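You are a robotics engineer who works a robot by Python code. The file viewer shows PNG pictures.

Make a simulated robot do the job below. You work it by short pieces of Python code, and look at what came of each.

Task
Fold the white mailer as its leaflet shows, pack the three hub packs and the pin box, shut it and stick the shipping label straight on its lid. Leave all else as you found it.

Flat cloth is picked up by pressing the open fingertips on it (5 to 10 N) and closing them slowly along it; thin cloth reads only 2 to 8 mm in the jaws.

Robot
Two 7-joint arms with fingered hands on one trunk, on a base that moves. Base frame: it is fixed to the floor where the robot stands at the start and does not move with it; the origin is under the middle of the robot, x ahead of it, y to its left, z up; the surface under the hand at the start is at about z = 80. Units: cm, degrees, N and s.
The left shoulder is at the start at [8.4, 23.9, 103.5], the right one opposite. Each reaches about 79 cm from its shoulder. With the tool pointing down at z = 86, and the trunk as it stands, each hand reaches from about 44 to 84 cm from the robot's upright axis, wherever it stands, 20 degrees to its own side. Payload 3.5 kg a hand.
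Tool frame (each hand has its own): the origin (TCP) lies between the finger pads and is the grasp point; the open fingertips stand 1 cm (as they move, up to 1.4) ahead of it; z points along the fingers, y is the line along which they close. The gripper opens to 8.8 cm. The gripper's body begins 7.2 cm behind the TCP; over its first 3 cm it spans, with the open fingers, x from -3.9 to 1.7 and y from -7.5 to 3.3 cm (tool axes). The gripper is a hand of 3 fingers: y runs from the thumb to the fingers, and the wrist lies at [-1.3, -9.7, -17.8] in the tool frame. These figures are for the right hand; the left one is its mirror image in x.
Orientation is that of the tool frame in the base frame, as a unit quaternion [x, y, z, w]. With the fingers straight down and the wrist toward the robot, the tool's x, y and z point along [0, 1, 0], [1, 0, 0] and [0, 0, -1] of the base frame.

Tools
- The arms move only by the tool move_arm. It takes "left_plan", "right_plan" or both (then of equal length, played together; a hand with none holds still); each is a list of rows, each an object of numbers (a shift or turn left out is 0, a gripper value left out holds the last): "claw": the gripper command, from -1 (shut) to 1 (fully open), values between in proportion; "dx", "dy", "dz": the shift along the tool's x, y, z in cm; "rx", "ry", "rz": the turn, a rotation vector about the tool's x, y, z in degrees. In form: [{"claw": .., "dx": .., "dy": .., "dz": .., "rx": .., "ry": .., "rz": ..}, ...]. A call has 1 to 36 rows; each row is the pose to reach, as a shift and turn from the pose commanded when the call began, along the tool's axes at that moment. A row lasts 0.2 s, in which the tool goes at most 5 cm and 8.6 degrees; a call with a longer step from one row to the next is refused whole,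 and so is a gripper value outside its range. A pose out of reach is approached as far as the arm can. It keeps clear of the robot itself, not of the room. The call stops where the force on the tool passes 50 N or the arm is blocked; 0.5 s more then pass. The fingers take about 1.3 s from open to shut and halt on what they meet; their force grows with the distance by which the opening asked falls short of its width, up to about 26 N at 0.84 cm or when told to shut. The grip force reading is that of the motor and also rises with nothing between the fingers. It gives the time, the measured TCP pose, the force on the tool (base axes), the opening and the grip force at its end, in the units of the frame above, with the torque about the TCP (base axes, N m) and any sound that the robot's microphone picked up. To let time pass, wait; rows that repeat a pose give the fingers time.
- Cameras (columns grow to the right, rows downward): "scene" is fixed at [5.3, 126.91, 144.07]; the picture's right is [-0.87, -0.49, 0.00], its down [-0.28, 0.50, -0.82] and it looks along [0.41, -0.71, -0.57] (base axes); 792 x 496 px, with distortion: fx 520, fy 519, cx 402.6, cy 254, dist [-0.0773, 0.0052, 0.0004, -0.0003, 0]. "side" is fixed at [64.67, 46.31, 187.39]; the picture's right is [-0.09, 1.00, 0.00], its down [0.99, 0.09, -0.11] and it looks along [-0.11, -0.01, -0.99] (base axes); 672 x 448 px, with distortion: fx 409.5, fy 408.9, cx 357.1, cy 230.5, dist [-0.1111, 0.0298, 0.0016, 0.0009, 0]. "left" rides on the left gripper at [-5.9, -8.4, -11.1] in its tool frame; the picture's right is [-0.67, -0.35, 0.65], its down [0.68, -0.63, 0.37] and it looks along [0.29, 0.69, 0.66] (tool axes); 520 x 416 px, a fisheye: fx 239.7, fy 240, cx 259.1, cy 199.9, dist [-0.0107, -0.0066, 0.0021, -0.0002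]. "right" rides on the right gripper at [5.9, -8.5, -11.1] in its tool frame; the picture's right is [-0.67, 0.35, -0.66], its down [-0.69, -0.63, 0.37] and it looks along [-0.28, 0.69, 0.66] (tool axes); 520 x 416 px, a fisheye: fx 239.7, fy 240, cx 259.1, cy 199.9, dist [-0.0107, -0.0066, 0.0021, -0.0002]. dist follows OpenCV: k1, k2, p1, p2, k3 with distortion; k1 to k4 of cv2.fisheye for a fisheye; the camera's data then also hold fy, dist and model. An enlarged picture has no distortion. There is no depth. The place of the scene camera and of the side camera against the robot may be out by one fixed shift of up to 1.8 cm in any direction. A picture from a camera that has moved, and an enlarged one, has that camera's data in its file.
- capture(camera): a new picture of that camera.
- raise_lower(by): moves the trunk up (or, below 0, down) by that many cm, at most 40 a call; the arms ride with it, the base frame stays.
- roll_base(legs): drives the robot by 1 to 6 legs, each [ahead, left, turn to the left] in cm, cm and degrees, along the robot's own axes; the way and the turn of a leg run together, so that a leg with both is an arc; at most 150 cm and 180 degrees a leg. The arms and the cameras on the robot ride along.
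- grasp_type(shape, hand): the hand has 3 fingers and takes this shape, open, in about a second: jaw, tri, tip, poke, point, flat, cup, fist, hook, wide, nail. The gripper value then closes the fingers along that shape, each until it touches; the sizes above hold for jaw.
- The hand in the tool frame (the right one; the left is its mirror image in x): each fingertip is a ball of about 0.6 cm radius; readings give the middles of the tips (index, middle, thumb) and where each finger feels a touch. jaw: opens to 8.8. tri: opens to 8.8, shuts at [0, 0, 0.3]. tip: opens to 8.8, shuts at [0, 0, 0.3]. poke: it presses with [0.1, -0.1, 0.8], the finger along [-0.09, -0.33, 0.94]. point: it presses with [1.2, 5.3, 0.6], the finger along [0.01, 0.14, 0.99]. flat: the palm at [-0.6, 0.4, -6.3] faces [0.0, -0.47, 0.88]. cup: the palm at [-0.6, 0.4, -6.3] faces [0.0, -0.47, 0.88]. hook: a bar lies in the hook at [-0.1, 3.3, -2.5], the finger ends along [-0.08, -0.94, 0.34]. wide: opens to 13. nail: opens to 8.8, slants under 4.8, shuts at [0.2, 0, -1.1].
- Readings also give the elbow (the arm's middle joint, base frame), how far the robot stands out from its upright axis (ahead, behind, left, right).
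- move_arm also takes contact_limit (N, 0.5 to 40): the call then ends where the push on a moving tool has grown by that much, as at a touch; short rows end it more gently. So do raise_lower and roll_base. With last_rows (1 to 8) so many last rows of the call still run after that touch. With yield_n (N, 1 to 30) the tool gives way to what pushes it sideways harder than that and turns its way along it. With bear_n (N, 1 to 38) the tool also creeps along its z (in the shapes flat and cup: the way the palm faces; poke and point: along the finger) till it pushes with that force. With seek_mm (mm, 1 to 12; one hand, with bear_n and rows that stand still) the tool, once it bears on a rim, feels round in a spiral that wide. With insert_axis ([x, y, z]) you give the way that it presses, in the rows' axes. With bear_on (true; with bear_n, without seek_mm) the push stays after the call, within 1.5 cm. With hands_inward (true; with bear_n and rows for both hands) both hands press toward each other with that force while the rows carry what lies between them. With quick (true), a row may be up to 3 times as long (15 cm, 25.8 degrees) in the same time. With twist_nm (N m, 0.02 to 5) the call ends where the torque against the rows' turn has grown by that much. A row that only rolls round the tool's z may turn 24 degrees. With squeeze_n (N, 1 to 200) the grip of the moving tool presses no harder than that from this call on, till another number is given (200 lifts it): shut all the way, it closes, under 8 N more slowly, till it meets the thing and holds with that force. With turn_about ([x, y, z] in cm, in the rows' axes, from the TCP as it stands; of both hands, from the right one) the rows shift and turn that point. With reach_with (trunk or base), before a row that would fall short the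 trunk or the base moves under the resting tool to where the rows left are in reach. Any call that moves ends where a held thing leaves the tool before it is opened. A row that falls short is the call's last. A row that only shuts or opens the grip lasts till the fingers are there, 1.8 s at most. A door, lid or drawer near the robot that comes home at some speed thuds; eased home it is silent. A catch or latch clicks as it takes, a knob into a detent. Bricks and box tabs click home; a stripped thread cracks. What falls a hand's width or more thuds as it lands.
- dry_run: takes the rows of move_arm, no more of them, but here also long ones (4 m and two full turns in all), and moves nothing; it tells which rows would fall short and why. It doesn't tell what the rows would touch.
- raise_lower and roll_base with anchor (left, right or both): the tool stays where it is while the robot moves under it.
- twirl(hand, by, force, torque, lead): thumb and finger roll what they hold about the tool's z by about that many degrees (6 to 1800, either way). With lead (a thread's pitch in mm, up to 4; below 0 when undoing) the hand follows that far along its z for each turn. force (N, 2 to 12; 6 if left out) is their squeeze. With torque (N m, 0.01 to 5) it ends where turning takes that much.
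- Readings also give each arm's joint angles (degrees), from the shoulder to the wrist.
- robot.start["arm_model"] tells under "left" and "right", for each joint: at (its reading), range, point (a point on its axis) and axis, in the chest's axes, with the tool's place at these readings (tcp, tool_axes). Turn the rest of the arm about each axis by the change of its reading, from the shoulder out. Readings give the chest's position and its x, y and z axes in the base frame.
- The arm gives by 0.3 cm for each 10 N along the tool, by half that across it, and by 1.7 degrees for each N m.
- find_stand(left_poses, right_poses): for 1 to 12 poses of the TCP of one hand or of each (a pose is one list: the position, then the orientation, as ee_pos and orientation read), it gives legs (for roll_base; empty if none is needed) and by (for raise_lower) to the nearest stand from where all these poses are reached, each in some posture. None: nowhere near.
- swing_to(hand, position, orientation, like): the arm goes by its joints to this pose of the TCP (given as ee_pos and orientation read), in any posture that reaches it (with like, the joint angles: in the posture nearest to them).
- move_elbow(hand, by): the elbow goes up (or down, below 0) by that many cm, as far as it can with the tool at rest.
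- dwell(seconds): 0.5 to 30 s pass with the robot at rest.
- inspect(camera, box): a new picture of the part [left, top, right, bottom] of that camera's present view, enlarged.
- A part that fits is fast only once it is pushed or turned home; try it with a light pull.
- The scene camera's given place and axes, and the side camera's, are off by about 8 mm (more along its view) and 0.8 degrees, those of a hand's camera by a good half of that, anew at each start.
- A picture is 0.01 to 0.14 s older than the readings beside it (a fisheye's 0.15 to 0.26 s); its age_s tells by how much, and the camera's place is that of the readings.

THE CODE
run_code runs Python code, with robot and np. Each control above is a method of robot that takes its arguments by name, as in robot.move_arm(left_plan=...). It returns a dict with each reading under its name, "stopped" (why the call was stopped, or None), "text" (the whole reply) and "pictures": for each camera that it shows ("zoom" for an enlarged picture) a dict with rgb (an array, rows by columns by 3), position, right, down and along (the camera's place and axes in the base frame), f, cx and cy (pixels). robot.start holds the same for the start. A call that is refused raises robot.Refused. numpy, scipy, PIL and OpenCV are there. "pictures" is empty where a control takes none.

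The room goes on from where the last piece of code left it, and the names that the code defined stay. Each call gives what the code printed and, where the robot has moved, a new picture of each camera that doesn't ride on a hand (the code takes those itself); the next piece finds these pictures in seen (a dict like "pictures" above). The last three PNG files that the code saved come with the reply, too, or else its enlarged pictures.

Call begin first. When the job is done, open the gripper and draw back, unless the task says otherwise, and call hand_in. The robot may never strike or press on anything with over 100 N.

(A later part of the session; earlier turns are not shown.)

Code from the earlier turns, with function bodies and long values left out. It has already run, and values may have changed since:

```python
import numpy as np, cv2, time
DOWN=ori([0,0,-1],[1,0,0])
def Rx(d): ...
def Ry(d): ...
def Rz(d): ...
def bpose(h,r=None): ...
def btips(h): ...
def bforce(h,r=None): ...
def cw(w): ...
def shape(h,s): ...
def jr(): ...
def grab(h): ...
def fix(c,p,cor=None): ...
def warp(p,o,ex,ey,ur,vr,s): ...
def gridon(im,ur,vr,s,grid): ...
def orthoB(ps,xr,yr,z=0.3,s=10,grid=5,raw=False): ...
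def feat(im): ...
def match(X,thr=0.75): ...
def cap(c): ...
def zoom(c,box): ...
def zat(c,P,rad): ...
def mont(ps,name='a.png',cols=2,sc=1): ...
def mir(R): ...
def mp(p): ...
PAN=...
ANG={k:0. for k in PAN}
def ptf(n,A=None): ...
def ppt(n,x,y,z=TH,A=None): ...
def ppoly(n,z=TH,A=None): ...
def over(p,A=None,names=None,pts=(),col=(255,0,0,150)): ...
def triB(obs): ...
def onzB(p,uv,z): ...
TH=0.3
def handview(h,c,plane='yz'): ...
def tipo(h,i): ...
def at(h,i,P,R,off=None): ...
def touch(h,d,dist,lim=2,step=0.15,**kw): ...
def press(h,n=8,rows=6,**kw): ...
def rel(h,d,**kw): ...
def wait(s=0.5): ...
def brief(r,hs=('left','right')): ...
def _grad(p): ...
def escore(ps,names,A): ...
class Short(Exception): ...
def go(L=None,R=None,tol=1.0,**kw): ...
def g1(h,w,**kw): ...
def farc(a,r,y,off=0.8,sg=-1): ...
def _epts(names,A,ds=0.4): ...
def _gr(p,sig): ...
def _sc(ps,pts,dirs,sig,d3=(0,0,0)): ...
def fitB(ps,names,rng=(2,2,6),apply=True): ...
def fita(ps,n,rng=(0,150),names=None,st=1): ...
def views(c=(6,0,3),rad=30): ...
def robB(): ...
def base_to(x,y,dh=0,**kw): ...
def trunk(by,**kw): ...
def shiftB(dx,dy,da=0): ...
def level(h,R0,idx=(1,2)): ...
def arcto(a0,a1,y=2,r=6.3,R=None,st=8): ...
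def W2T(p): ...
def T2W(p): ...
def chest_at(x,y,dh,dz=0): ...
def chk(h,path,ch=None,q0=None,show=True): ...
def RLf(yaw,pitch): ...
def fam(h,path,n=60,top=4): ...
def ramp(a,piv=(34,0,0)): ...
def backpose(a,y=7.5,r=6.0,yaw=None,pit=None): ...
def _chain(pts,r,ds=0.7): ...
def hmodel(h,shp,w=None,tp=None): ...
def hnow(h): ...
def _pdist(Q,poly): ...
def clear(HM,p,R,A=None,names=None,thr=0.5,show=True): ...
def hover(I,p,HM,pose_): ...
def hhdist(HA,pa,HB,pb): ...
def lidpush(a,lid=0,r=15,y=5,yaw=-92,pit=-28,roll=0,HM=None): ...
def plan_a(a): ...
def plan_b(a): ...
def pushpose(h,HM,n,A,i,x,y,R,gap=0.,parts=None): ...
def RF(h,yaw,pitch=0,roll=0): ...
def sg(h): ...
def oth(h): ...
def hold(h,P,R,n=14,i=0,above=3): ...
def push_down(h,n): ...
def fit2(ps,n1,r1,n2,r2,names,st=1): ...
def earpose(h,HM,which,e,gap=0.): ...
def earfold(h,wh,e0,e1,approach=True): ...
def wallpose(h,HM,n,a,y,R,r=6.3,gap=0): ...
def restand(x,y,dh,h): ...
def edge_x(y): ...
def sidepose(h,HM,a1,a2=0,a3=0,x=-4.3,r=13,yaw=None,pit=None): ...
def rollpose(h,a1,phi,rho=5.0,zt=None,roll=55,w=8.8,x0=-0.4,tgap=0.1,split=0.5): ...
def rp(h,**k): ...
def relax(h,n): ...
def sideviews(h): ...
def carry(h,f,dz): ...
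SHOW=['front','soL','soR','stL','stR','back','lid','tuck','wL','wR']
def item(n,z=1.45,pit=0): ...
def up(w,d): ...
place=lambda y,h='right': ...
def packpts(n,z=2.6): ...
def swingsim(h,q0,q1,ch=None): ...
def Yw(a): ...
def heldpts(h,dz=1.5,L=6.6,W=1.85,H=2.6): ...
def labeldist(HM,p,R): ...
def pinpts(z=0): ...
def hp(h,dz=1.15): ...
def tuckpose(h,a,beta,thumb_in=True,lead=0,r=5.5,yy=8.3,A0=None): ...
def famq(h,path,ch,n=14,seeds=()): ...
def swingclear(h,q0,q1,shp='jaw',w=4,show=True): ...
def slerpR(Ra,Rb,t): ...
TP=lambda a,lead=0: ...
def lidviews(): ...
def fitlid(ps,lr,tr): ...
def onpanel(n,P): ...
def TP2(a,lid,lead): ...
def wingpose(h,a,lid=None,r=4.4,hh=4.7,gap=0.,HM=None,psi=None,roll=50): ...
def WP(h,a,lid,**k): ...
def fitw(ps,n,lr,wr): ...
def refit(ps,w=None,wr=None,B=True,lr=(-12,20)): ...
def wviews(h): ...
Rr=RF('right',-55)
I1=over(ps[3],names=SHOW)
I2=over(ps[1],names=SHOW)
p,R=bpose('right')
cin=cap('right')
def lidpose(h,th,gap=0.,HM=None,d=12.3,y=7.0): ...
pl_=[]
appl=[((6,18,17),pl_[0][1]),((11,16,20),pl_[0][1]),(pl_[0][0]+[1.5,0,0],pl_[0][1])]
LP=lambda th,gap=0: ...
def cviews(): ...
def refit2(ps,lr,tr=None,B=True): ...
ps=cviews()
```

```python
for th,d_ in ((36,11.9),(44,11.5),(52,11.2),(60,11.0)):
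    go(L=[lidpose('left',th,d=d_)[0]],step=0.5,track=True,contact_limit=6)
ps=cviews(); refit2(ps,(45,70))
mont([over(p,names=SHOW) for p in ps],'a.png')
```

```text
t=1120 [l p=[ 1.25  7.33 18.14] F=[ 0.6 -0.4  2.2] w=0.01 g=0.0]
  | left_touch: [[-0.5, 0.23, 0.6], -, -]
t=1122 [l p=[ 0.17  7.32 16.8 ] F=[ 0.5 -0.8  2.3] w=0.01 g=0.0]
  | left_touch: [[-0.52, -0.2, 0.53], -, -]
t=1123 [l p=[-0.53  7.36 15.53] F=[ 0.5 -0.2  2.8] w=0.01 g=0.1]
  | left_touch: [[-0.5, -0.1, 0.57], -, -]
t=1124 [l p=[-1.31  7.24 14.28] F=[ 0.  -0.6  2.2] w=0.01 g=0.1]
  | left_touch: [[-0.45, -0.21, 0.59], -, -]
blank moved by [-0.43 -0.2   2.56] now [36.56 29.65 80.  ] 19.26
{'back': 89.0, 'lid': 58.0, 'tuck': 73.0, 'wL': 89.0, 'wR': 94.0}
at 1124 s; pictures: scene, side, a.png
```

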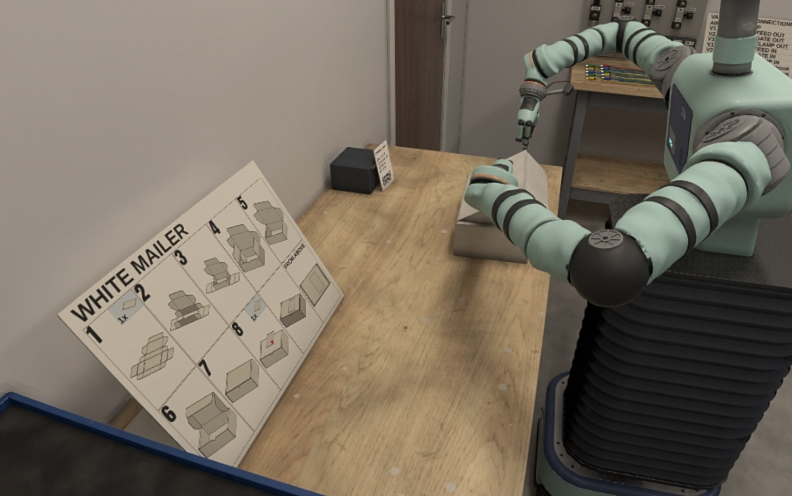

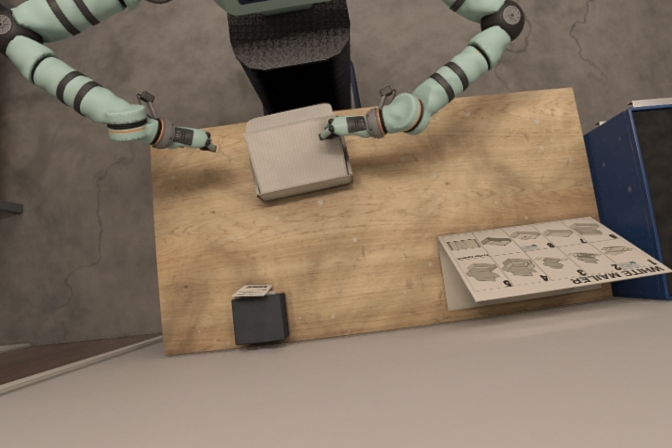

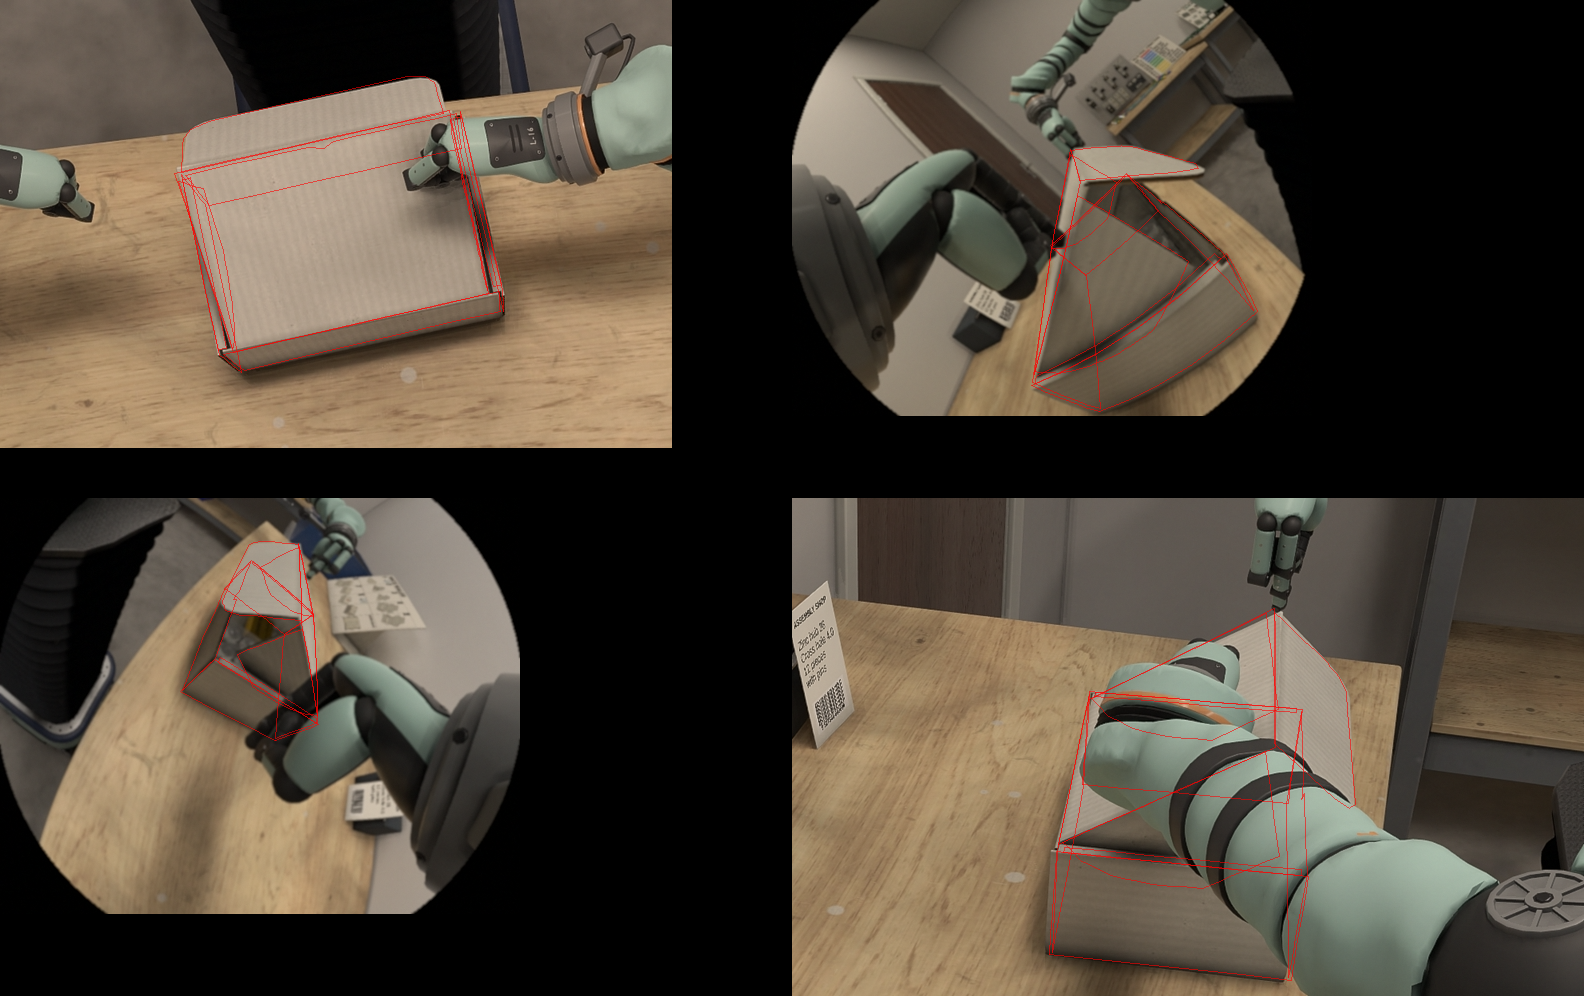

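```python
go(L=[lidpose('left',th,d=11.2)[0] for th in (50,42,34,26)]+[lidpose('left',24,gap=2,d=11.2)[0]],step=0.4,quiet=True)
p,R=bpose('left'); go(L=[(p+[3,8,0],R)],quiet=True)
ps=cviews(); refit2(ps,(15,50)); print(robB())
def clospose(th,a,b=2.5,r=5.0,y0=2.0,gf=0.,gt=0.,dp=0):
    A={**ANG,'back':90,'lid':th,'tuck':a}
    Pf=ppt('lid',30.3-b,y0,-0.58-gf,A); Pt=ppt('tuck',30.3+r,y0,-0.58-gt,A); d=Pf-Pt; w=np.linalg.norm(d)-1.15
    pit=np.degrees(np.arctan2(d[2],d[0])); R=Ry(-pit)@DOWN
    return ((Pf+Pt)/2-R@[0,0,0.28],R,cw(w)),A,w,pit
ST=[(36,73,2.5,5.0,1.0,1.5),(45,75,2.5,5,0,0.3),(52,80,2.5,5,0,0),(55,95,2.5,5,0,0),(56,110,2.5,4.8,0,0),(62,110,2.5,4.5,0,0),(68,108,2.5,4.2,0,0)]
pc=[]
for th,a_,b,r_,gf,gt in ST:
    w_,A,w,pit=clospose(th,a_,b,r_,2.0,gf,gt); pc.append(w_); print(th,a_,w_[0].round(1),'w %.1f pit %.0f'%(w,pit),end=''); clear(hmodel('right','jaw',w),w_[0],w_[1],A,thr=1.2)
Rb=Rz(-14)@RF('left',-88,0,-38); wb=(np.array([7.78+0.6,6.5,3.5])-Rb@[-0.25,0.1,0.3],Rb)
clear(hnow('left'),*wb,{**ANG,'back':90,'lid':33},thr=2)
for st in [(-50,0,-8),(-48,4,-8)]:
    ch=chest_at(*st); print(st); chk('right',pc,ch,q0=[70,50,-60,120,70,-40,80]); chk('left',[up(wb,8),wb],ch)
mont([over(ps[0],names=SHOW),over(ps[3],names=SHOW)],'a.png')
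```

```text
blank moved by [ 0.12  0.04 -0.67] now [36.67 29.73 80.  ] 18.59
{'back': 90.0, 'lid': 35.0, 'tuck': 73.0, 'wL': 89.0, 'wR': 94.0}
[-43.14   5.01  -3.19]
36 73 [-2.4  2.  20. ] w 7.3 pit -10    lid:middle 1.0
45 75 [-4.2  2.  17.3] w 6.0 pit 3    lid:middle 0.0, tuck:thumb 0.5
52 80 [-5.1  2.  15.5] w 5.7 pit 16    lid:index 0.0, tuck:thumb 0.2
55 95 [-5.   2.  14.3] w 5.3 pit 29    lid:index -0.0, tuck:thumb 0.2
56 110 [-4.6  2.  13.8] w 4.6 pit 40    lid:index -0.0, tuck:thumb 0.1
62 110 [-5.1  2.  12.7] w 4.3 pit 44    lid:index -0.0, tuck:thumb 0.1
68 108 [-5.6  2.  11.5] w 4.2 pit 47    front:thumb 1.0, lid:index -0.0, tuck:thumb 0.1
    back:index 0.1, lid:index 0.2, beL:thumb 0.8, soL:thumb 0.7, stL:thumb 1.3, siL:thumb 1.2, wL:palm 1.6
(-50, 0, -8)
  e=0.0 mg=49 [109.  26. -79.  93. 105. -98. 115.] elbow [-16. -27.  41.] wrist [-9.  1. 39.]
  e=0.0 mg=37 [110.  26. -85. 107.  89. -98. 132.] elbow [-16. -27.  41.] wrist [-15.   1.  35.]
  e=0.0 mg=23 [ 111.   23.  -93.  114.   77. -105.  149.] elbow [-16. -26.  40.] wrist [-19.   1.  30.]
  e=0.0 mg=6 [ 110.   18. -101.  117.   69. -118.  166.] elbow [-15. -23.  39.] wrist [-22.   1.  25.]
  e=0.0 mg=3 [  98.   16.  -98.  116.   59. -136.  169.] elbow [-15. -24.  32.] wrist [-23.   1.  21.]
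  e=0.0 mg=3 [  91.   15.  -98.  115.   53. -143.  169.] elbow [-16. -25.  28.] wrist [-24.   1.  19.]
  e=0.0 mg=3 [  86.   14.  -99.  114.   48. -145.  169.] elbow [-16. -25.  26.] wrist [-25.   1.  17.]
  e=0.0 mg=51 [ 67.  48. -57.  53. -54.  91.  58.] elbow [-13.  34.  25.] wrist [14. 25. 20.]
  e=0.0 mg=34 [ 65.  38. -60.  36. -57.  98.  44.] elbow [-12.  30.  22.] wrist [14. 25. 12.]
(-48, 4, -8)
  e=0.0 mg=40 [108.  34. -79. 104. 105. -99. 117.] elbow [-15. -27.  41.] wrist [-9.  1. 39.]
  e=0.0 mg=27 [ 108.   34.  -85.  117.   88. -100.  135.] elbow [-15. -27.  41.] wrist [-15.   1.  35.]
  e=0.0 mg=20 [ 108.   30.  -93.  124.   76. -109.  152.] elbow [-14. -26.  40.] wrist [-19.   1.  30.]
  e=0.0 mg=3 [ 106.   25. -100.  127.   69. -126.  169.] elbow [-13. -23.  38.] wrist [-22.   1.  25.]
  e=0.0 mg=3 [  90.   23.  -96.  125.   57. -144.  169.] elbow [-14. -25.  29.] wrist [-23.   1.  21.]
  e=0.0 mg=3 [  85.   21.  -97.  124.   51. -149.  169.] elbow [-15. -25.  26.] wrist [-24.   1.  19.]
  e=0.0 mg=3 [  81.   20.  -99.  123.   45. -151.  169.] elbow [-15. -25.  24.] wrist [-25.   1.  17.]
  e=0.0 mg=61 [ 66.  48. -56.  63. -52.  80.  66.] elbow [-11.  38.  24.] wrist [14. 25. 20.]
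  e=0.0 mg=47 [ 63.  39. -59.  49. -54.  85.  54.] elbow [-11.  35.  21.] wrist [14. 25. 12.]
at 1131 s; pictures: scene, side, a.png
```

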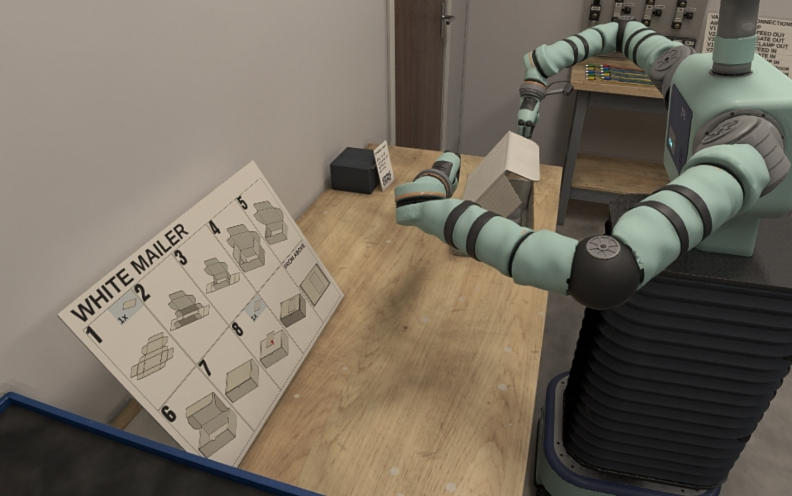

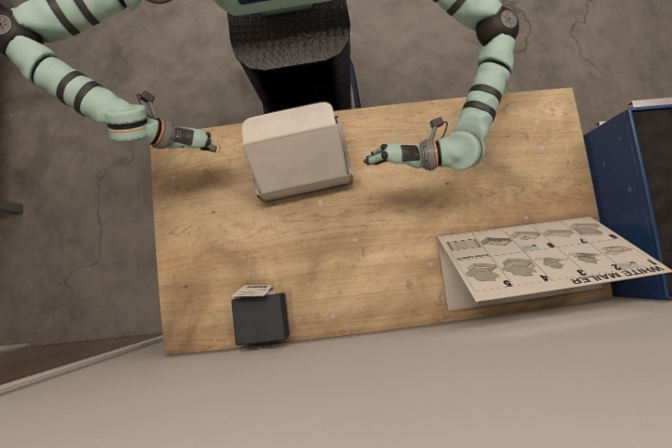

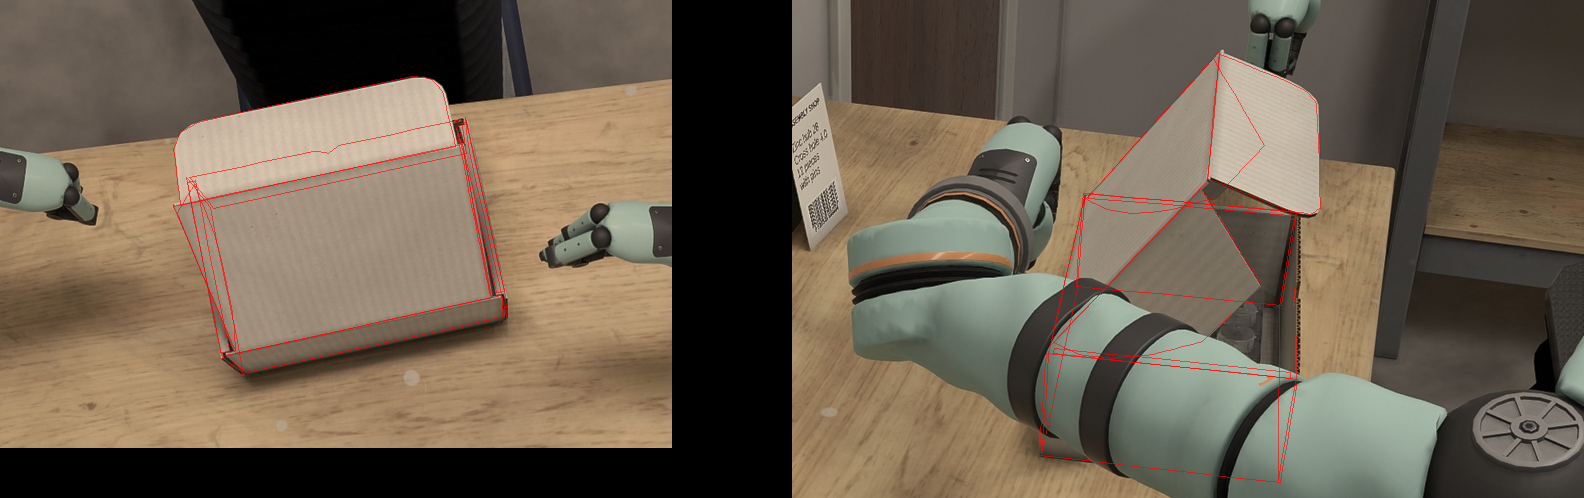

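```python
def clospose(th,a,b=2.5,r=5.0,y0=2.0,gf=0.,gt=0.,gam=40,back=90):
    A={**ANG,'back':back,'lid':th,'tuck':a}
    Pf=ppt('lid',30.3-b,y0,-0.58-gf,A); Pt=ppt('tuck',30.3+r,y0,-0.58-gt,A); nl=-ptf('lid',A)[0][:,2]
    for it in range(3):
        d=Pf-Pt; w=np.linalg.norm(d)-1.15; pit=np.degrees(np.arctan2(d[2],d[0])); R=Ry(-pit)@Rx(gam)@DOWN
        off=min((R@[x,0,0])@nl for x in (0.5,-0.9))
        Pf=ppt('lid',30.3-b,y0,-0.58-gf+off,A)
    return ((Pf+Pt)/2-R@[0,0,0.28],R,cw(w)),A,w,pit
for gam in (25,40,55):
    pc=[]; cl=[]
    for th,a_,b,r_,gf,gt in ST:
        w_,A,w,pit=clospose(th,a_,b,r_,2.0,gf,gt,gam); pc.append(w_); cl.append(min((round(v[0],1),n,str(v[1])) for n,v in clear(hmodel('right','jaw',w),w_[0],w_[1],A,show=False).items()))
    print(gam,cl)
    for st in [(-50,0,-8),(-52,4,-8),(-50,6,0),(-53,-2,-5)]:
        ch=chest_at(*st); f=famq('right',pc,ch,n=0,seeds=[[70,50,-60,120,70,-40,80],[60,60,-40,110,100,-60,60],[40,60,-30,100,-60,30,60]]); l=chk('left',[up(wb,8),wb],ch,show=False)
        print('  ',st,[(round(x[0]),x[1].round().astype(int).tolist(),x[2].round().astype(int).tolist()) for x in f[:2]],'left mg',round(l[-1][1]),round(l[-1][0],1))
```

```text
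25 [(np.float64(1.0), 'lid', 'middle'), (np.float64(0.0), 'lid', 'middle'), (np.float64(0.0), 'lid', 'middle'), (np.float64(0.0), 'lid', 'middle'), (np.float64(0.0), 'lid', 'middle'), (np.float64(0.0), 'lid', 'middle'), (np.float64(0.0), 'lid', 'middle')]
   (-50, 0, -8) [(19, [89, 33, -62, 105, 88, -89, 118], [68, 29, -89, 121, -4, -96, 141]), (19, [94, 36, -68, 105, 88, -82, 119], [73, 29, -94, 121, 0, -100, 148])] left mg 34 0.0
   (-52, 4, -8) [(18, [87, 39, -60, 104, 89, -86, 111], [59, 36, -80, 122, -11, -82, 131]), (18, [93, 42, -68, 105, 90, -78, 111], [66, 37, -87, 122, -8, -87, 139])] left mg 9 0.3
   (-50, 6, 0) [(6, [81, 54, -57, 119, 90, -88, 119], [53, 48, -80, 133, -13, -91, 136]), (5, [87, 57, -65, 120, 89, -81, 119], [59, 49, -87, 133, -10, -96, 143])] left mg 3 1.5
   (-53, -2, -5) [(24, [89, 32, -62, 99, 87, -88, 116], [68, 29, -87, 116, -3, -94, 141]), (24, [94, 35, -68, 99, 88, -81, 116], [74, 29, -92, 116, 1, -98, 148])] left mg 22 2.0
40 [(np.float64(1.0), 'lid', 'middle'), (np.float64(0.0), 'lid', 'middle'), (np.float64(0.0), 'lid', 'middle'), (np.float64(0.0), 'lid', 'middle'), (np.float64(0.0), 'lid', 'middle'), (np.float64(0.0), 'lid', 'middle'), (np.float64(0.0), 'lid', 'middle')]
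   (-50, 0, -8) [(19, [78, 36, -56, 110, 77, -77, 118], [46, 32, -70, 119, -28, -57, 126]), (19, [83, 39, -62, 111, 77, -71, 120], [52, 34, -76, 119, -27, -62, 133])] left mg 34 0.0
   (-52, 4, -8) [(20, [76, 42, -54, 109, 81, -73, 110], [37, 34, -57, 118, -28, -41, 112]), (20, [82, 45, -62, 109, 81, -65, 111], [43, 38, -64, 118, -30, -47, 124])] left mg 9 0.3
   (-50, 6, 0) [(7, [68, 57, -49, 123, 81, -74, 117], [28, 46, -54, 129, -33, -48, 121]), (7, [75, 61, -57, 123, 79, -67, 118], [35, 50, -62, 129, -33, -55, 131])] left mg 3 1.5
   (-53, -2, -5) [(25, [79, 35, -56, 105, 77, -76, 116], [48, 31, -69, 114, -27, -57, 127]), (24, [84, 38, -62, 105, 77, -70, 118], [54, 33, -74, 114, -26, -62, 134])] left mg 22 2.0
55 [(np.float64(1.0), 'lid', 'middle'), (np.float64(0.0), 'lid', 'middle'), (np.float64(0.0), 'lid', 'middle'), (np.float64(0.0), 'lid', 'middle'), (np.float64(0.0), 'lid', 'middle'), (np.float64(0.0), 'lid', 'middle'), (np.float64(0.0), 'lid', 'middle')]
   (-50, 0, -8) [(22, [66, 36, -50, 113, 67, -64, 117], [26, 23, -46, 112, -28, -14, 95]), (22, [71, 40, -56, 114, 66, -59, 120], [28, 25, -49, 112, -36, -16, 106])] left mg 34 0.0
   (-52, 4, -8) [(24, [65, 42, -48, 111, 73, -60, 108], [25, 26, -41, 110, -11, -7, 79]), (24, [71, 46, -56, 111, 72, -52, 111], [26, 27, -42, 111, -22, -8, 91])] left mg 9 0.3
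   (-50, 6, 0) [(12, [55, 57, -41, 125, 71, -59, 114], [12, 33, -33, 121, -20, -8, 86]), (12, [61, 62, -50, 125, 69, -52, 118], [13, 35, -34, 121, -33, -9, 101])] left mg 3 1.5
   (-53, -2, -5) [(27, [68, 35, -49, 108, 67, -63, 115], [28, 20, -44, 107, -30, -14, 97]), (27, [72, 39, -55, 108, 66, -58, 118], [30, 23, -47, 107, -38, -16, 108])] left mg 22 2.0
at 1131 s; pictures: none, as the robot has not moved
```

```python
base_to(-49.5,0,-8,anchor='both'); jr()
shape('right','jaw')
CP=lambda th,a,b=2.5,r=5.0,gf=0,gt=0: clospose(th,a,b,r,2.0,gf,gt,33)
w0=CP(35,73,2.5,5.0,1.0,1.3)[0]
appr=[((-5,-19,22),RF('right',-45)),((-3,-10,26),w0[1]),up(w0[:2],4)]
chk('right',appr+[w0]); 
for w_ in appr+[w0]: clear(hmodel('right','jaw',8.8),np.array(w_[0],float),w_[1],thr=3)
go(R=appr,step=2.5,quiet=True)
appl=[((10,15,14),Rb),(wb[0]+[1.5,2,5],Rb),(wb[0]+[1.2,0,0],Rb)]
for w_ in appl: clear(hnow('left'),np.array(w_[0],float),w_[1],thr=3)
go(L=appl,step=1.5,quiet=True); go(L=[(wb[0]+[0.1,0,0],Rb)],step=0.2,contact_limit=2); print(btips('left')[0]); jr()
go(R=[w0],step=1,contact_limit=3)
ps=cviews(); refit2(ps,(25,45)); mont([over(p,names=SHOW) for p in ps],'a.png')
```

```text
robot at [-49.77   0.37  -7.99]
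left [ 59.2  63.5 -46.7  66.5 -44.2  89.6  62.9] elbow [-16.54  41.97  27.  ]
right [ 68.6  67.7 -56.6 110.7 119.2 -67.2  -9.3] elbow [-28.54 -49.59  31.4 ]
  e=0.0 mg=24 [ 84.  73. -60. 120. 108. -68.  35.] elbow [-28. -50.  37.] wrist [-11. -27.  40.]
  e=0.0 mg=26 [ 94.  64. -66. 118.  99. -66. 104.] elbow [-24. -46.  39.] wrist [-11. -21.  41.]
  e=0.0 mg=35 [100.  43. -72. 109.  89. -70. 120.] elbow [-17. -37.  39.] wrist [-10.  -9.  40.]
  e=0.0 mg=34 [ 96.  41. -74. 110.  82. -68. 122.] elbow [-17. -37.  36.] wrist [-10.  -9.  36.]
    
    
    
    lid:middle 1.5, tuck:thumb 1.8
    
    back:index 1.6, lid:index 1.6, beL:thumb 2.6, soL:thumb 2.3, stL:thumb 2.7, siL:thumb 2.8, wL:index 2.6
    back:index 1.3, lid:index 1.4, beL:thumb 2.0, soL:thumb 1.9, stL:thumb 2.5, siL:thumb 2.4, wL:palm 2.6, table:index 2.9
t=1145 [l p=[8.68 6.86 3.62] F=[ 1.4 -0.  -0.4] w=0.01 g=0.2]
  | left_touch: [[-1.23, 1.57, -3.32], -, -]
[8.41 6.61 3.4 ]
left [ 63.3  40.4 -57.7  42.9 -57.1  93.8  48. ] elbow [-12.11  31.29  21.39]
right [100.   43.3 -70.5 110.1  89.4 -70.8 120.6] elbow [-17.25 -36.74  39.11]
t=1147 [r p=[-1.98  1.9  19.82] F=[-0.2  0.2 -0.9] w=7.67 g=0.0]
blank moved by [-0.01  0.09 -0.41] now [36.63 29.81 80.  ] 18.18
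{'back': 90.0, 'lid': 35.0, 'tuck': 73.0, 'wL': 89.0, 'wR': 94.0}
at 1147 s; pictures: scene, side, a.png
```

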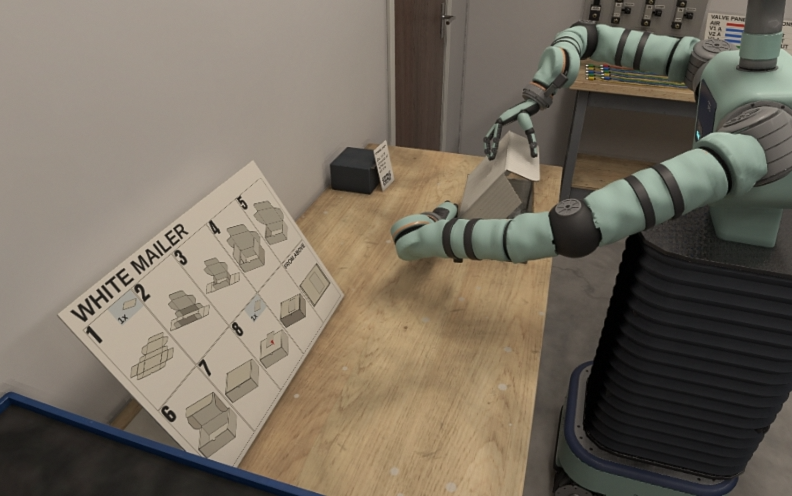

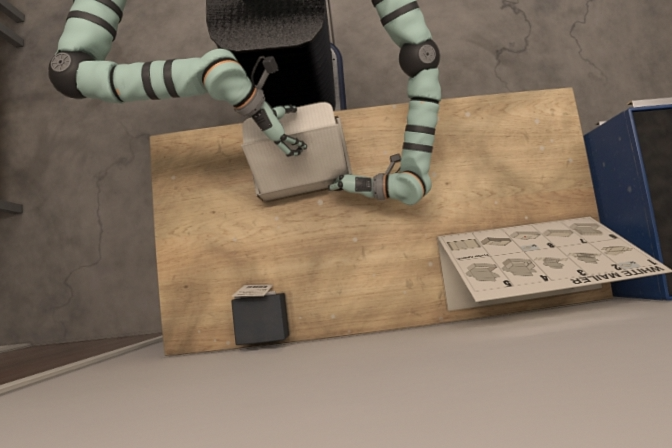

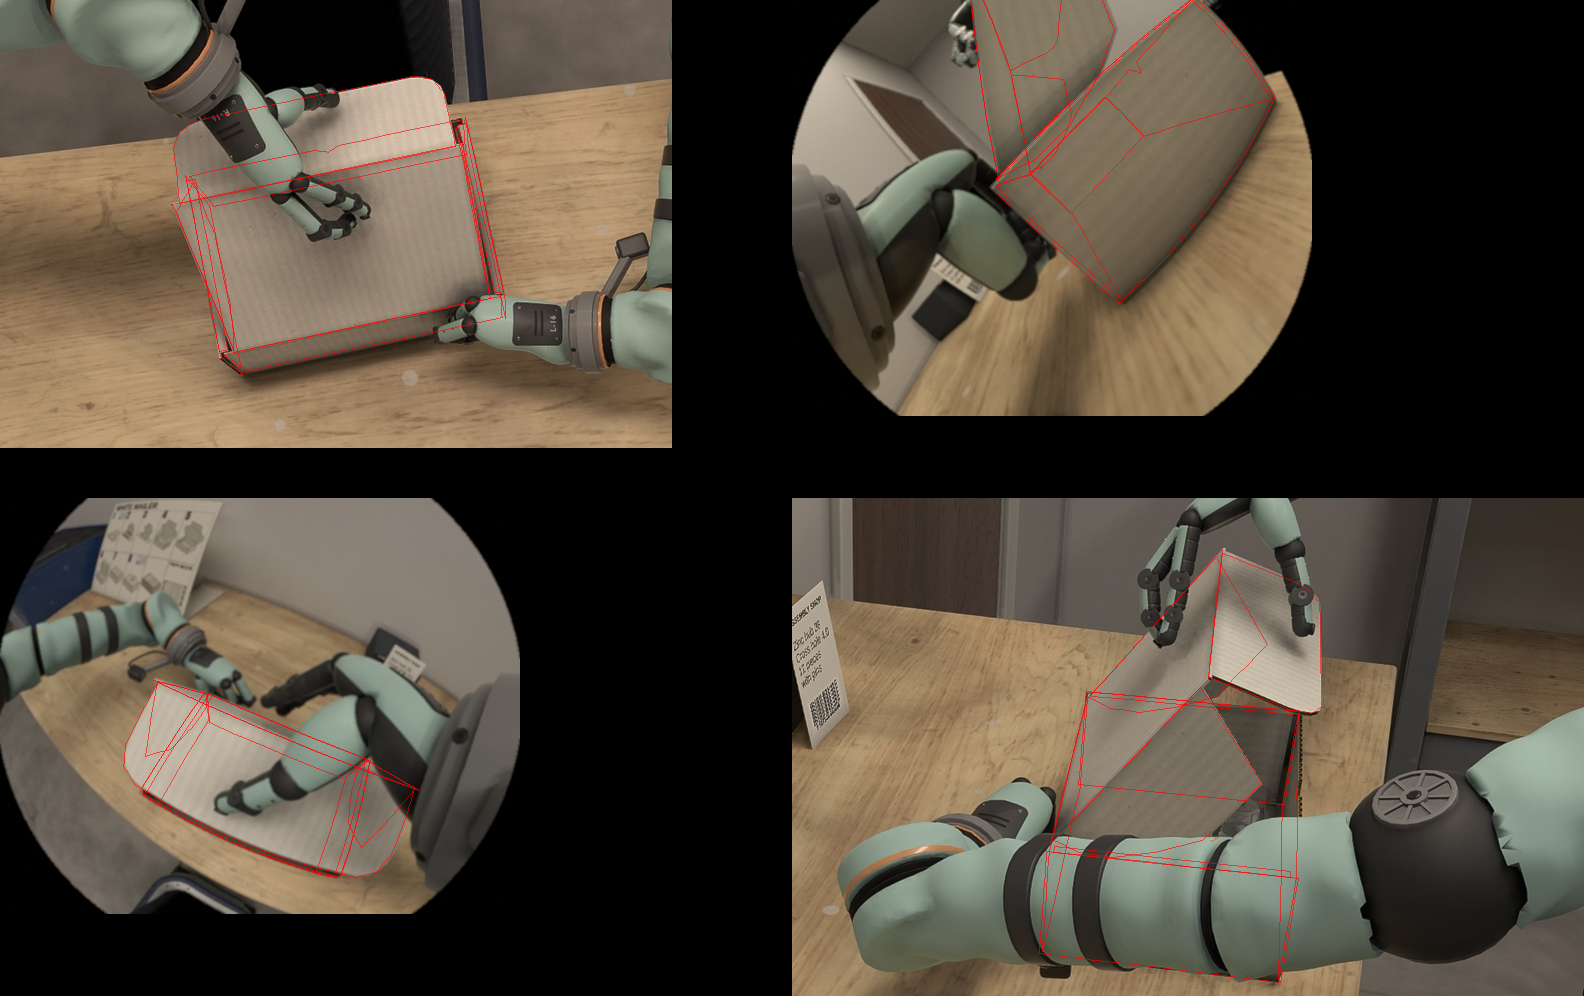

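```python
from scipy.optimize import brentq
def CW(th,a,r=5.0,w=5.0,y0=4.0,gt=0,back=90):
    b=brentq(lambda b:clospose(th,a,b,r,y0,0,gt,33,back)[2]-w,0.0,7); o=clospose(th,a,b,r,y0,0,gt,33,back); return o[0][:2],b
w1=clospose(38,73,2.2,4.8,4.0,0.5,1.0,33); go(R=[w1[0][:2]],step=1,quiet=True)
w1=clospose(44,74,1.6,4.6,4.0,0.0,0.7,33); go(R=[w1[0][:2]],step=0.5,contact_limit=6)
w2,b=CW(46,76,4.7); print(b); go(R=[w2+(cw(5.0),),w2],step=0.5)
for th,a_,r_ in ((50,85,4.8),(53,95,4.9),(55,104,5.0),(56,112,5.0)):
    w_,b=CW(th,a_,r_); go(R=[w_],step=0.35,rstep=3,track=True); print('   b',round(b,1),'left F',bforce('left').round(1))
ps=cviews(); refit2(ps,(45,68),(90,120)); print('tip',ppt('tuck',37.55,0,0), 'front',ppt('front',-15.45,3,TH))
mont([over(p,names=SHOW) for p in ps],'a.png')
```

```text
t=1150 [r p=[-4.1   3.74 18.22] F=[ 0.7 -0.3  0.6] w=7.78 g=0.0]
  | right_touch: [-, [-1.19, 4.03, 0.57], -]
1.1796850633618625
t=1151 [r p=[-4.58  4.03 17.49] F=[ 0.2 -0.6  0. ] w=4.64 g=11.6]
  | right_touch: [[0.38, 2.51, 0.58], -, [-0.31, -2.06, 0.91]]
t=1152 STOP: stopped in row 4 (right hand): the held thing left the tool; the commanded pose is now the measured one [r p=[-4.72  4.04 16.97] F=[-0.1  0.4 -0.1] w=5.32 g=0.1]
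  | left_touch: [[-1.22, 1.53, -3.42], -, -] | right_touch: [-, -, [-0.54, -3.97, 1.01]]
   b 1.3 left F [0.9 0.5 0.1]
t=1153 [r p=[-5.33  3.85 15.08] F=[-1.9 -0.   1.5] w=4.94 g=0.1]
  | left_touch: [[-1.1, 1.31, -3.46], -, -] | right_touch: [-, [-1.07, 2.63, 0.51], [-0.35, -3.4, 0.95]]
   b 1.7 left F [ 1.7 -0.8  1.1]
t=1154 [r p=[-4.9   3.78 14.15] F=[-2.4  0.6  1.5] w=4.88 g=0.1]
  | left_touch: [[-1.07, 1.35, -3.46], -, -] | right_touch: [-, [-0.89, 2.62, 0.4], [-0.3, -3.18, 0.85]]
   b 2.2 left F [ 0.3 -0.3 -0.4]
t=1155 [r p=[-4.28  3.91 13.64] F=[-3.5  0.3  1.8] w=5.05 g=0.1]
  | left_touch: [[-0.95, 1.26, -3.54], -, -] | right_touch: [-, -, [-0.14, -2.91, 0.6]]
   b 3.2 left F [ 1.8  0.  -0.2]
blank moved by [ 0.04 -0.06  0.22] now [36.69 29.77 80.  ] 18.4
{'back': 91.0, 'lid': 55.0, 'tuck': 110.0, 'wL': 89.0, 'wR': 94.0}
tip [-6.74  0.    9.23] front [-7.57  3.    7.95]
at 1155 s; pictures: scene, side, a.png
```

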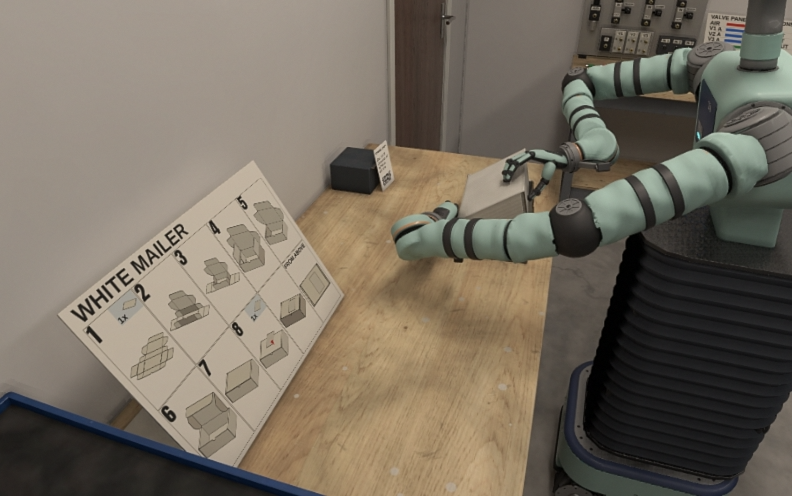

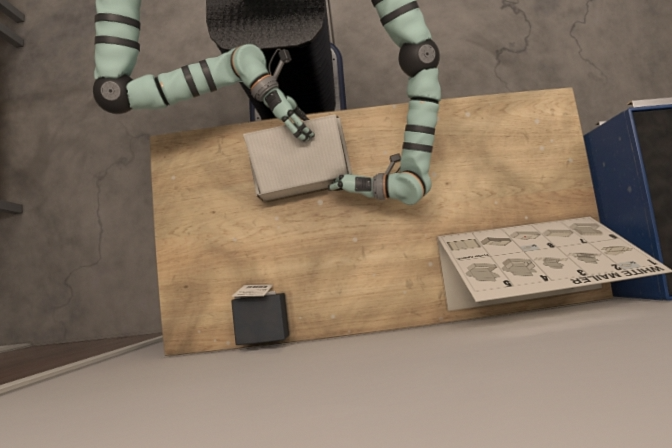

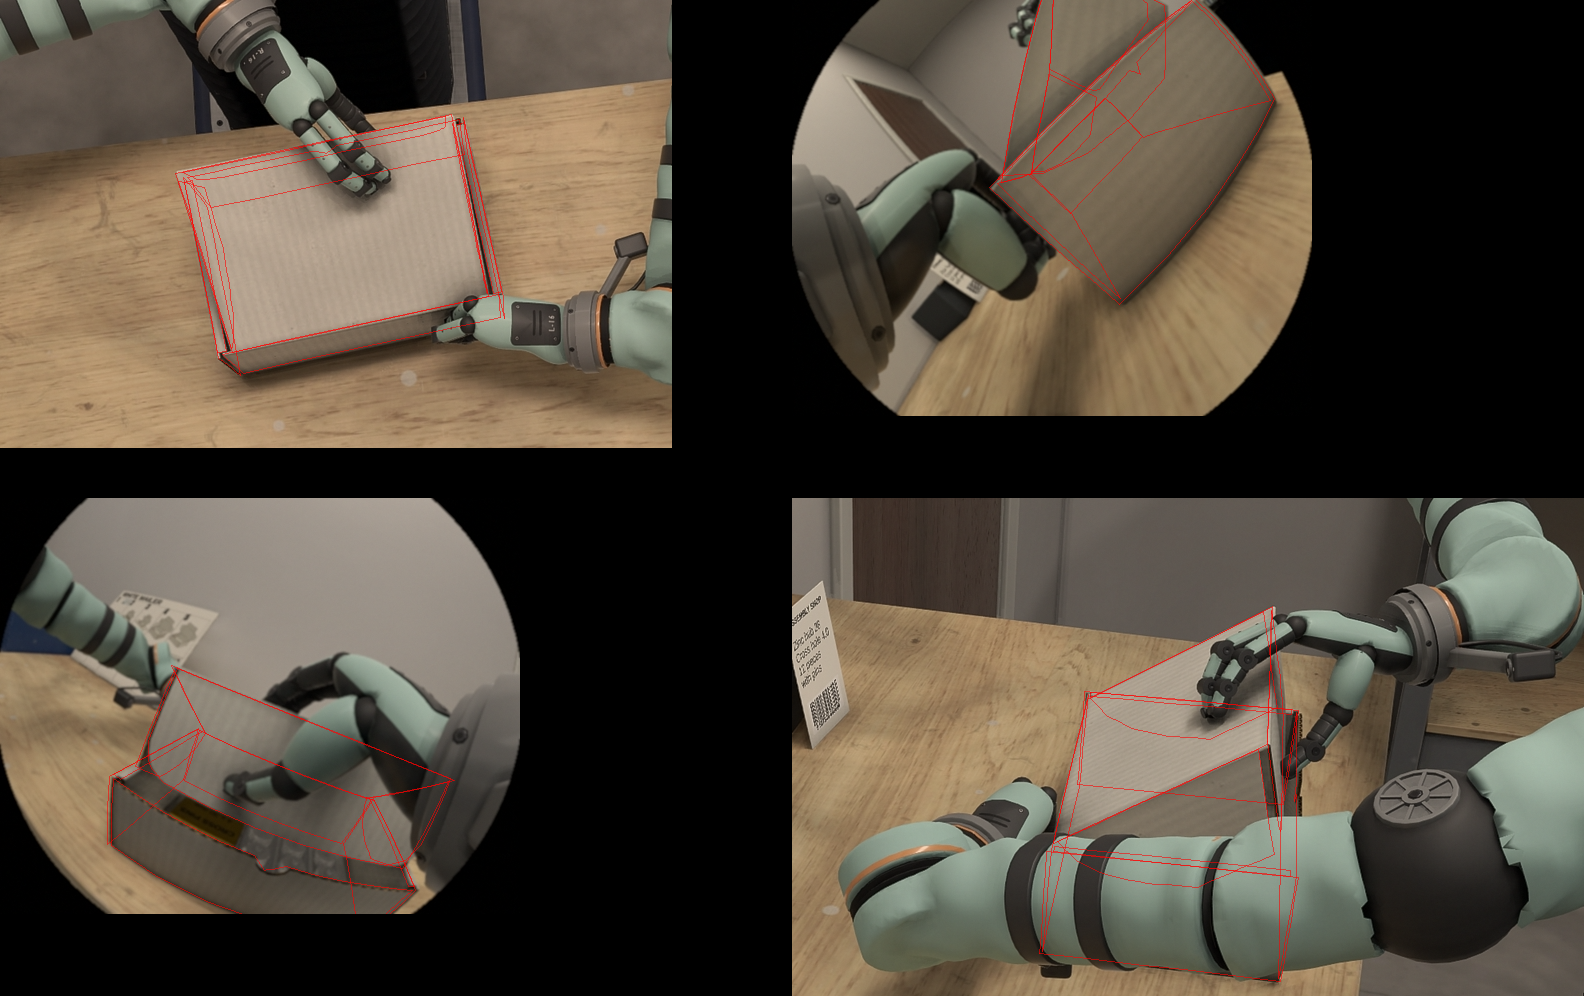

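```python
for th,a_,r_ in ((60,111,4.9),(64,110,4.7),(68,109,4.5)):
    w_,b=CW(th,a_,r_); go(R=[w_],step=0.35,rstep=3,track=True); print('   b',round(b,1),'left F',bforce('left').round(1))
ps=cviews(); refit2(ps,(58,75),(95,118)); print('tip',ppt('tuck',37.55,0,0), 'front',ppt('front',-15.45,3,TH))
z=zoom('right',[80,200,440,416])
mont([over(ps[2],names=SHOW),over(ps[3],names=SHOW),z],'a.png')
```

```text
t=1156 [r p=[-4.59  3.76 12.77] F=[-1.7  0.8  1.9] w=4.88 g=0.0]
  | left_touch: [[-0.95, 1.23, -3.44], -, -] | right_touch: [-, [-0.99, 2.65, 0.46], [-0.14, -2.95, 0.47]]
   b 3.3 left F [ 0.8 -1.2  0. ]
t=1158 [r p=[-4.94  3.88 12.01] F=[-2.7 -0.3  2.7] w=5.22 g=0.0]
  | left_touch: [[-1.23, 1.54, -3.37], -, -] | right_touch: [-, [-1.03, 2.68, 0.51], [-0.26, -2.91, 0.61]]
   b 3.5 left F [ 1.9  0.1 -0.7]
t=1158 [r p=[-5.08  3.92 11.38] F=[-2.3  0.1  2.4] w=4.98 g=0.1]
  | left_touch: [[-1.29, 1.73, -3.38], -, -] | right_touch: [-, [-0.98, 2.78, 0.47], [-0.21, -2.86, 0.54]]
   b 3.6 left F [1.6 0.9 0.4]
blank moved by [-0.02 -0.01 -0.02] now [36.67 29.75 80.  ] 18.38
{'back': 91.0, 'lid': 65.0, 'tuck': 112.0, 'wL': 89.0, 'wR': 94.0}
tip [-6.5   0.    6.72] front [-7.57  3.    7.95]
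at 1158 s; pictures: scene, side, a.png
```

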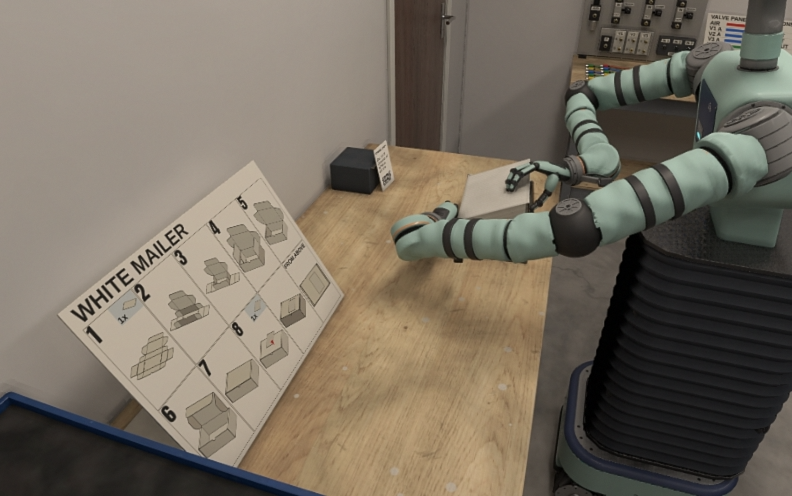

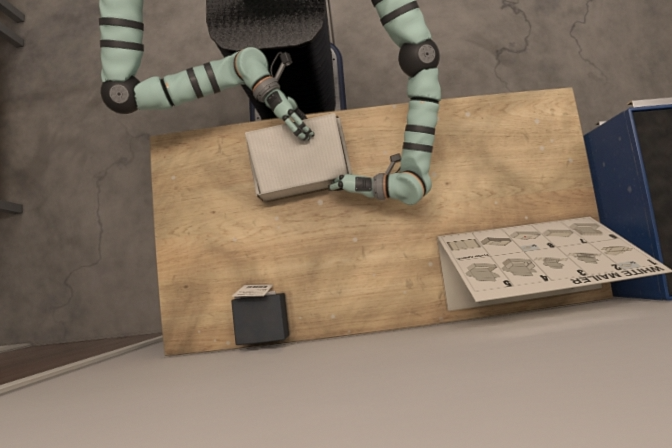

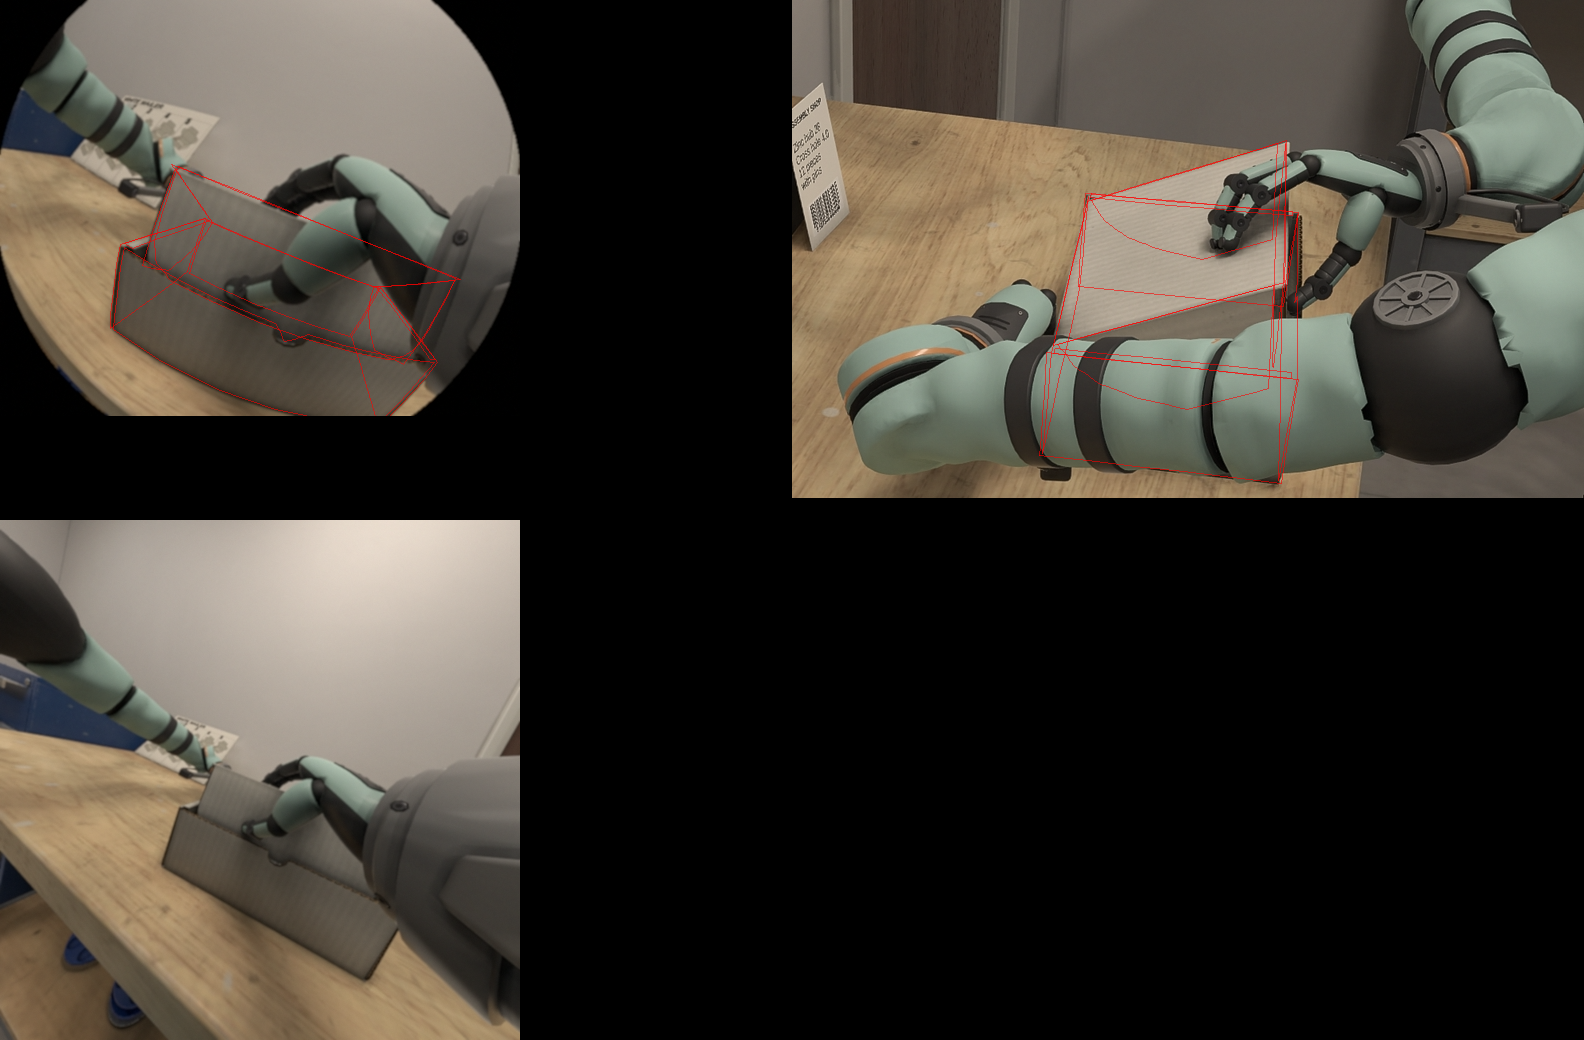

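```python
def FP(th,pit,gam=33,b=3.5,y=3.0,gap=0):
    A={**ANG,'back':90,'lid':th}; R=Ry(-pit)@Rx(gam)@DOWN
    return at('right',1,ppt('lid',30.3-b,y,-0.58-gap,A),R)
print(btips('right'), FP(67,48)[0], bpose('right')[0])
y_=btips('right')[1][1]
for th,pit in ((69,38),(72,28),(77,15),(82,6)):
    go(R=[FP(th,pit,y=y_)],step=0.35,rstep=3,track=True); print('   left F',bforce('left').round(1))
ps=cviews(); refit2(ps,(70,88),(85,105)); print('tip',ppt('tuck',37.55,0,0)); fita(ps,'front',(82,92)); print(ANG['front'])
mont([over(p,names=SHOW) for p in ps],'a.png')
```

```text
[[-2.64  4.57 13.42]
 [-2.23  3.38 12.87]
 [-7.4   3.95  9.18]] [-5.16  3.55 11.15] [-5.06  3.93 11.38]
t=1160 [r p=[-5.69  3.83 11.44] F=[2.4 0.2 2.2] w=4.78 g=0.0]
  | right_touch: [-, [-1.14, 2.78, 0.53], -]
   left F [-0.3 -0.4  0.1]
t=1161 [r p=[-6.26  4.08 11.27] F=[-0.1  0.6  2.2] w=4.81 g=0.1]
  | right_touch: [-, [-1.26, 2.93, 0.98], -]
   left F [-0.3  0.1 -0.5]
t=1162 [r p=[-6.47  4.1  11.16] F=[ 0.9 -0.4  2.7] w=4.89 g=0.0]
  | right_touch: [-, [-1.15, 3.17, 1.11], -]
   left F [0.5 0.3 1. ]
t=1164 [r p=[-6.94  3.85 10.58] F=[0.6 0.  1. ] w=4.89 g=0.1]
  | right_touch: [-, [-1.3, 2.95, 1.05], -]
   left F [ 0.3 -0.4  0.5]
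blank moved by [-0.42  0.07 -0.21] now [36.26 29.68 80.  ] 18.18
{'back': 88.0, 'lid': 85.0, 'tuck': 85.0, 'wL': 89.0, 'wR': 94.0}
tip [-8.52  0.    2.65]
90.0
at 1164 s; pictures: scene, side, a.png
```

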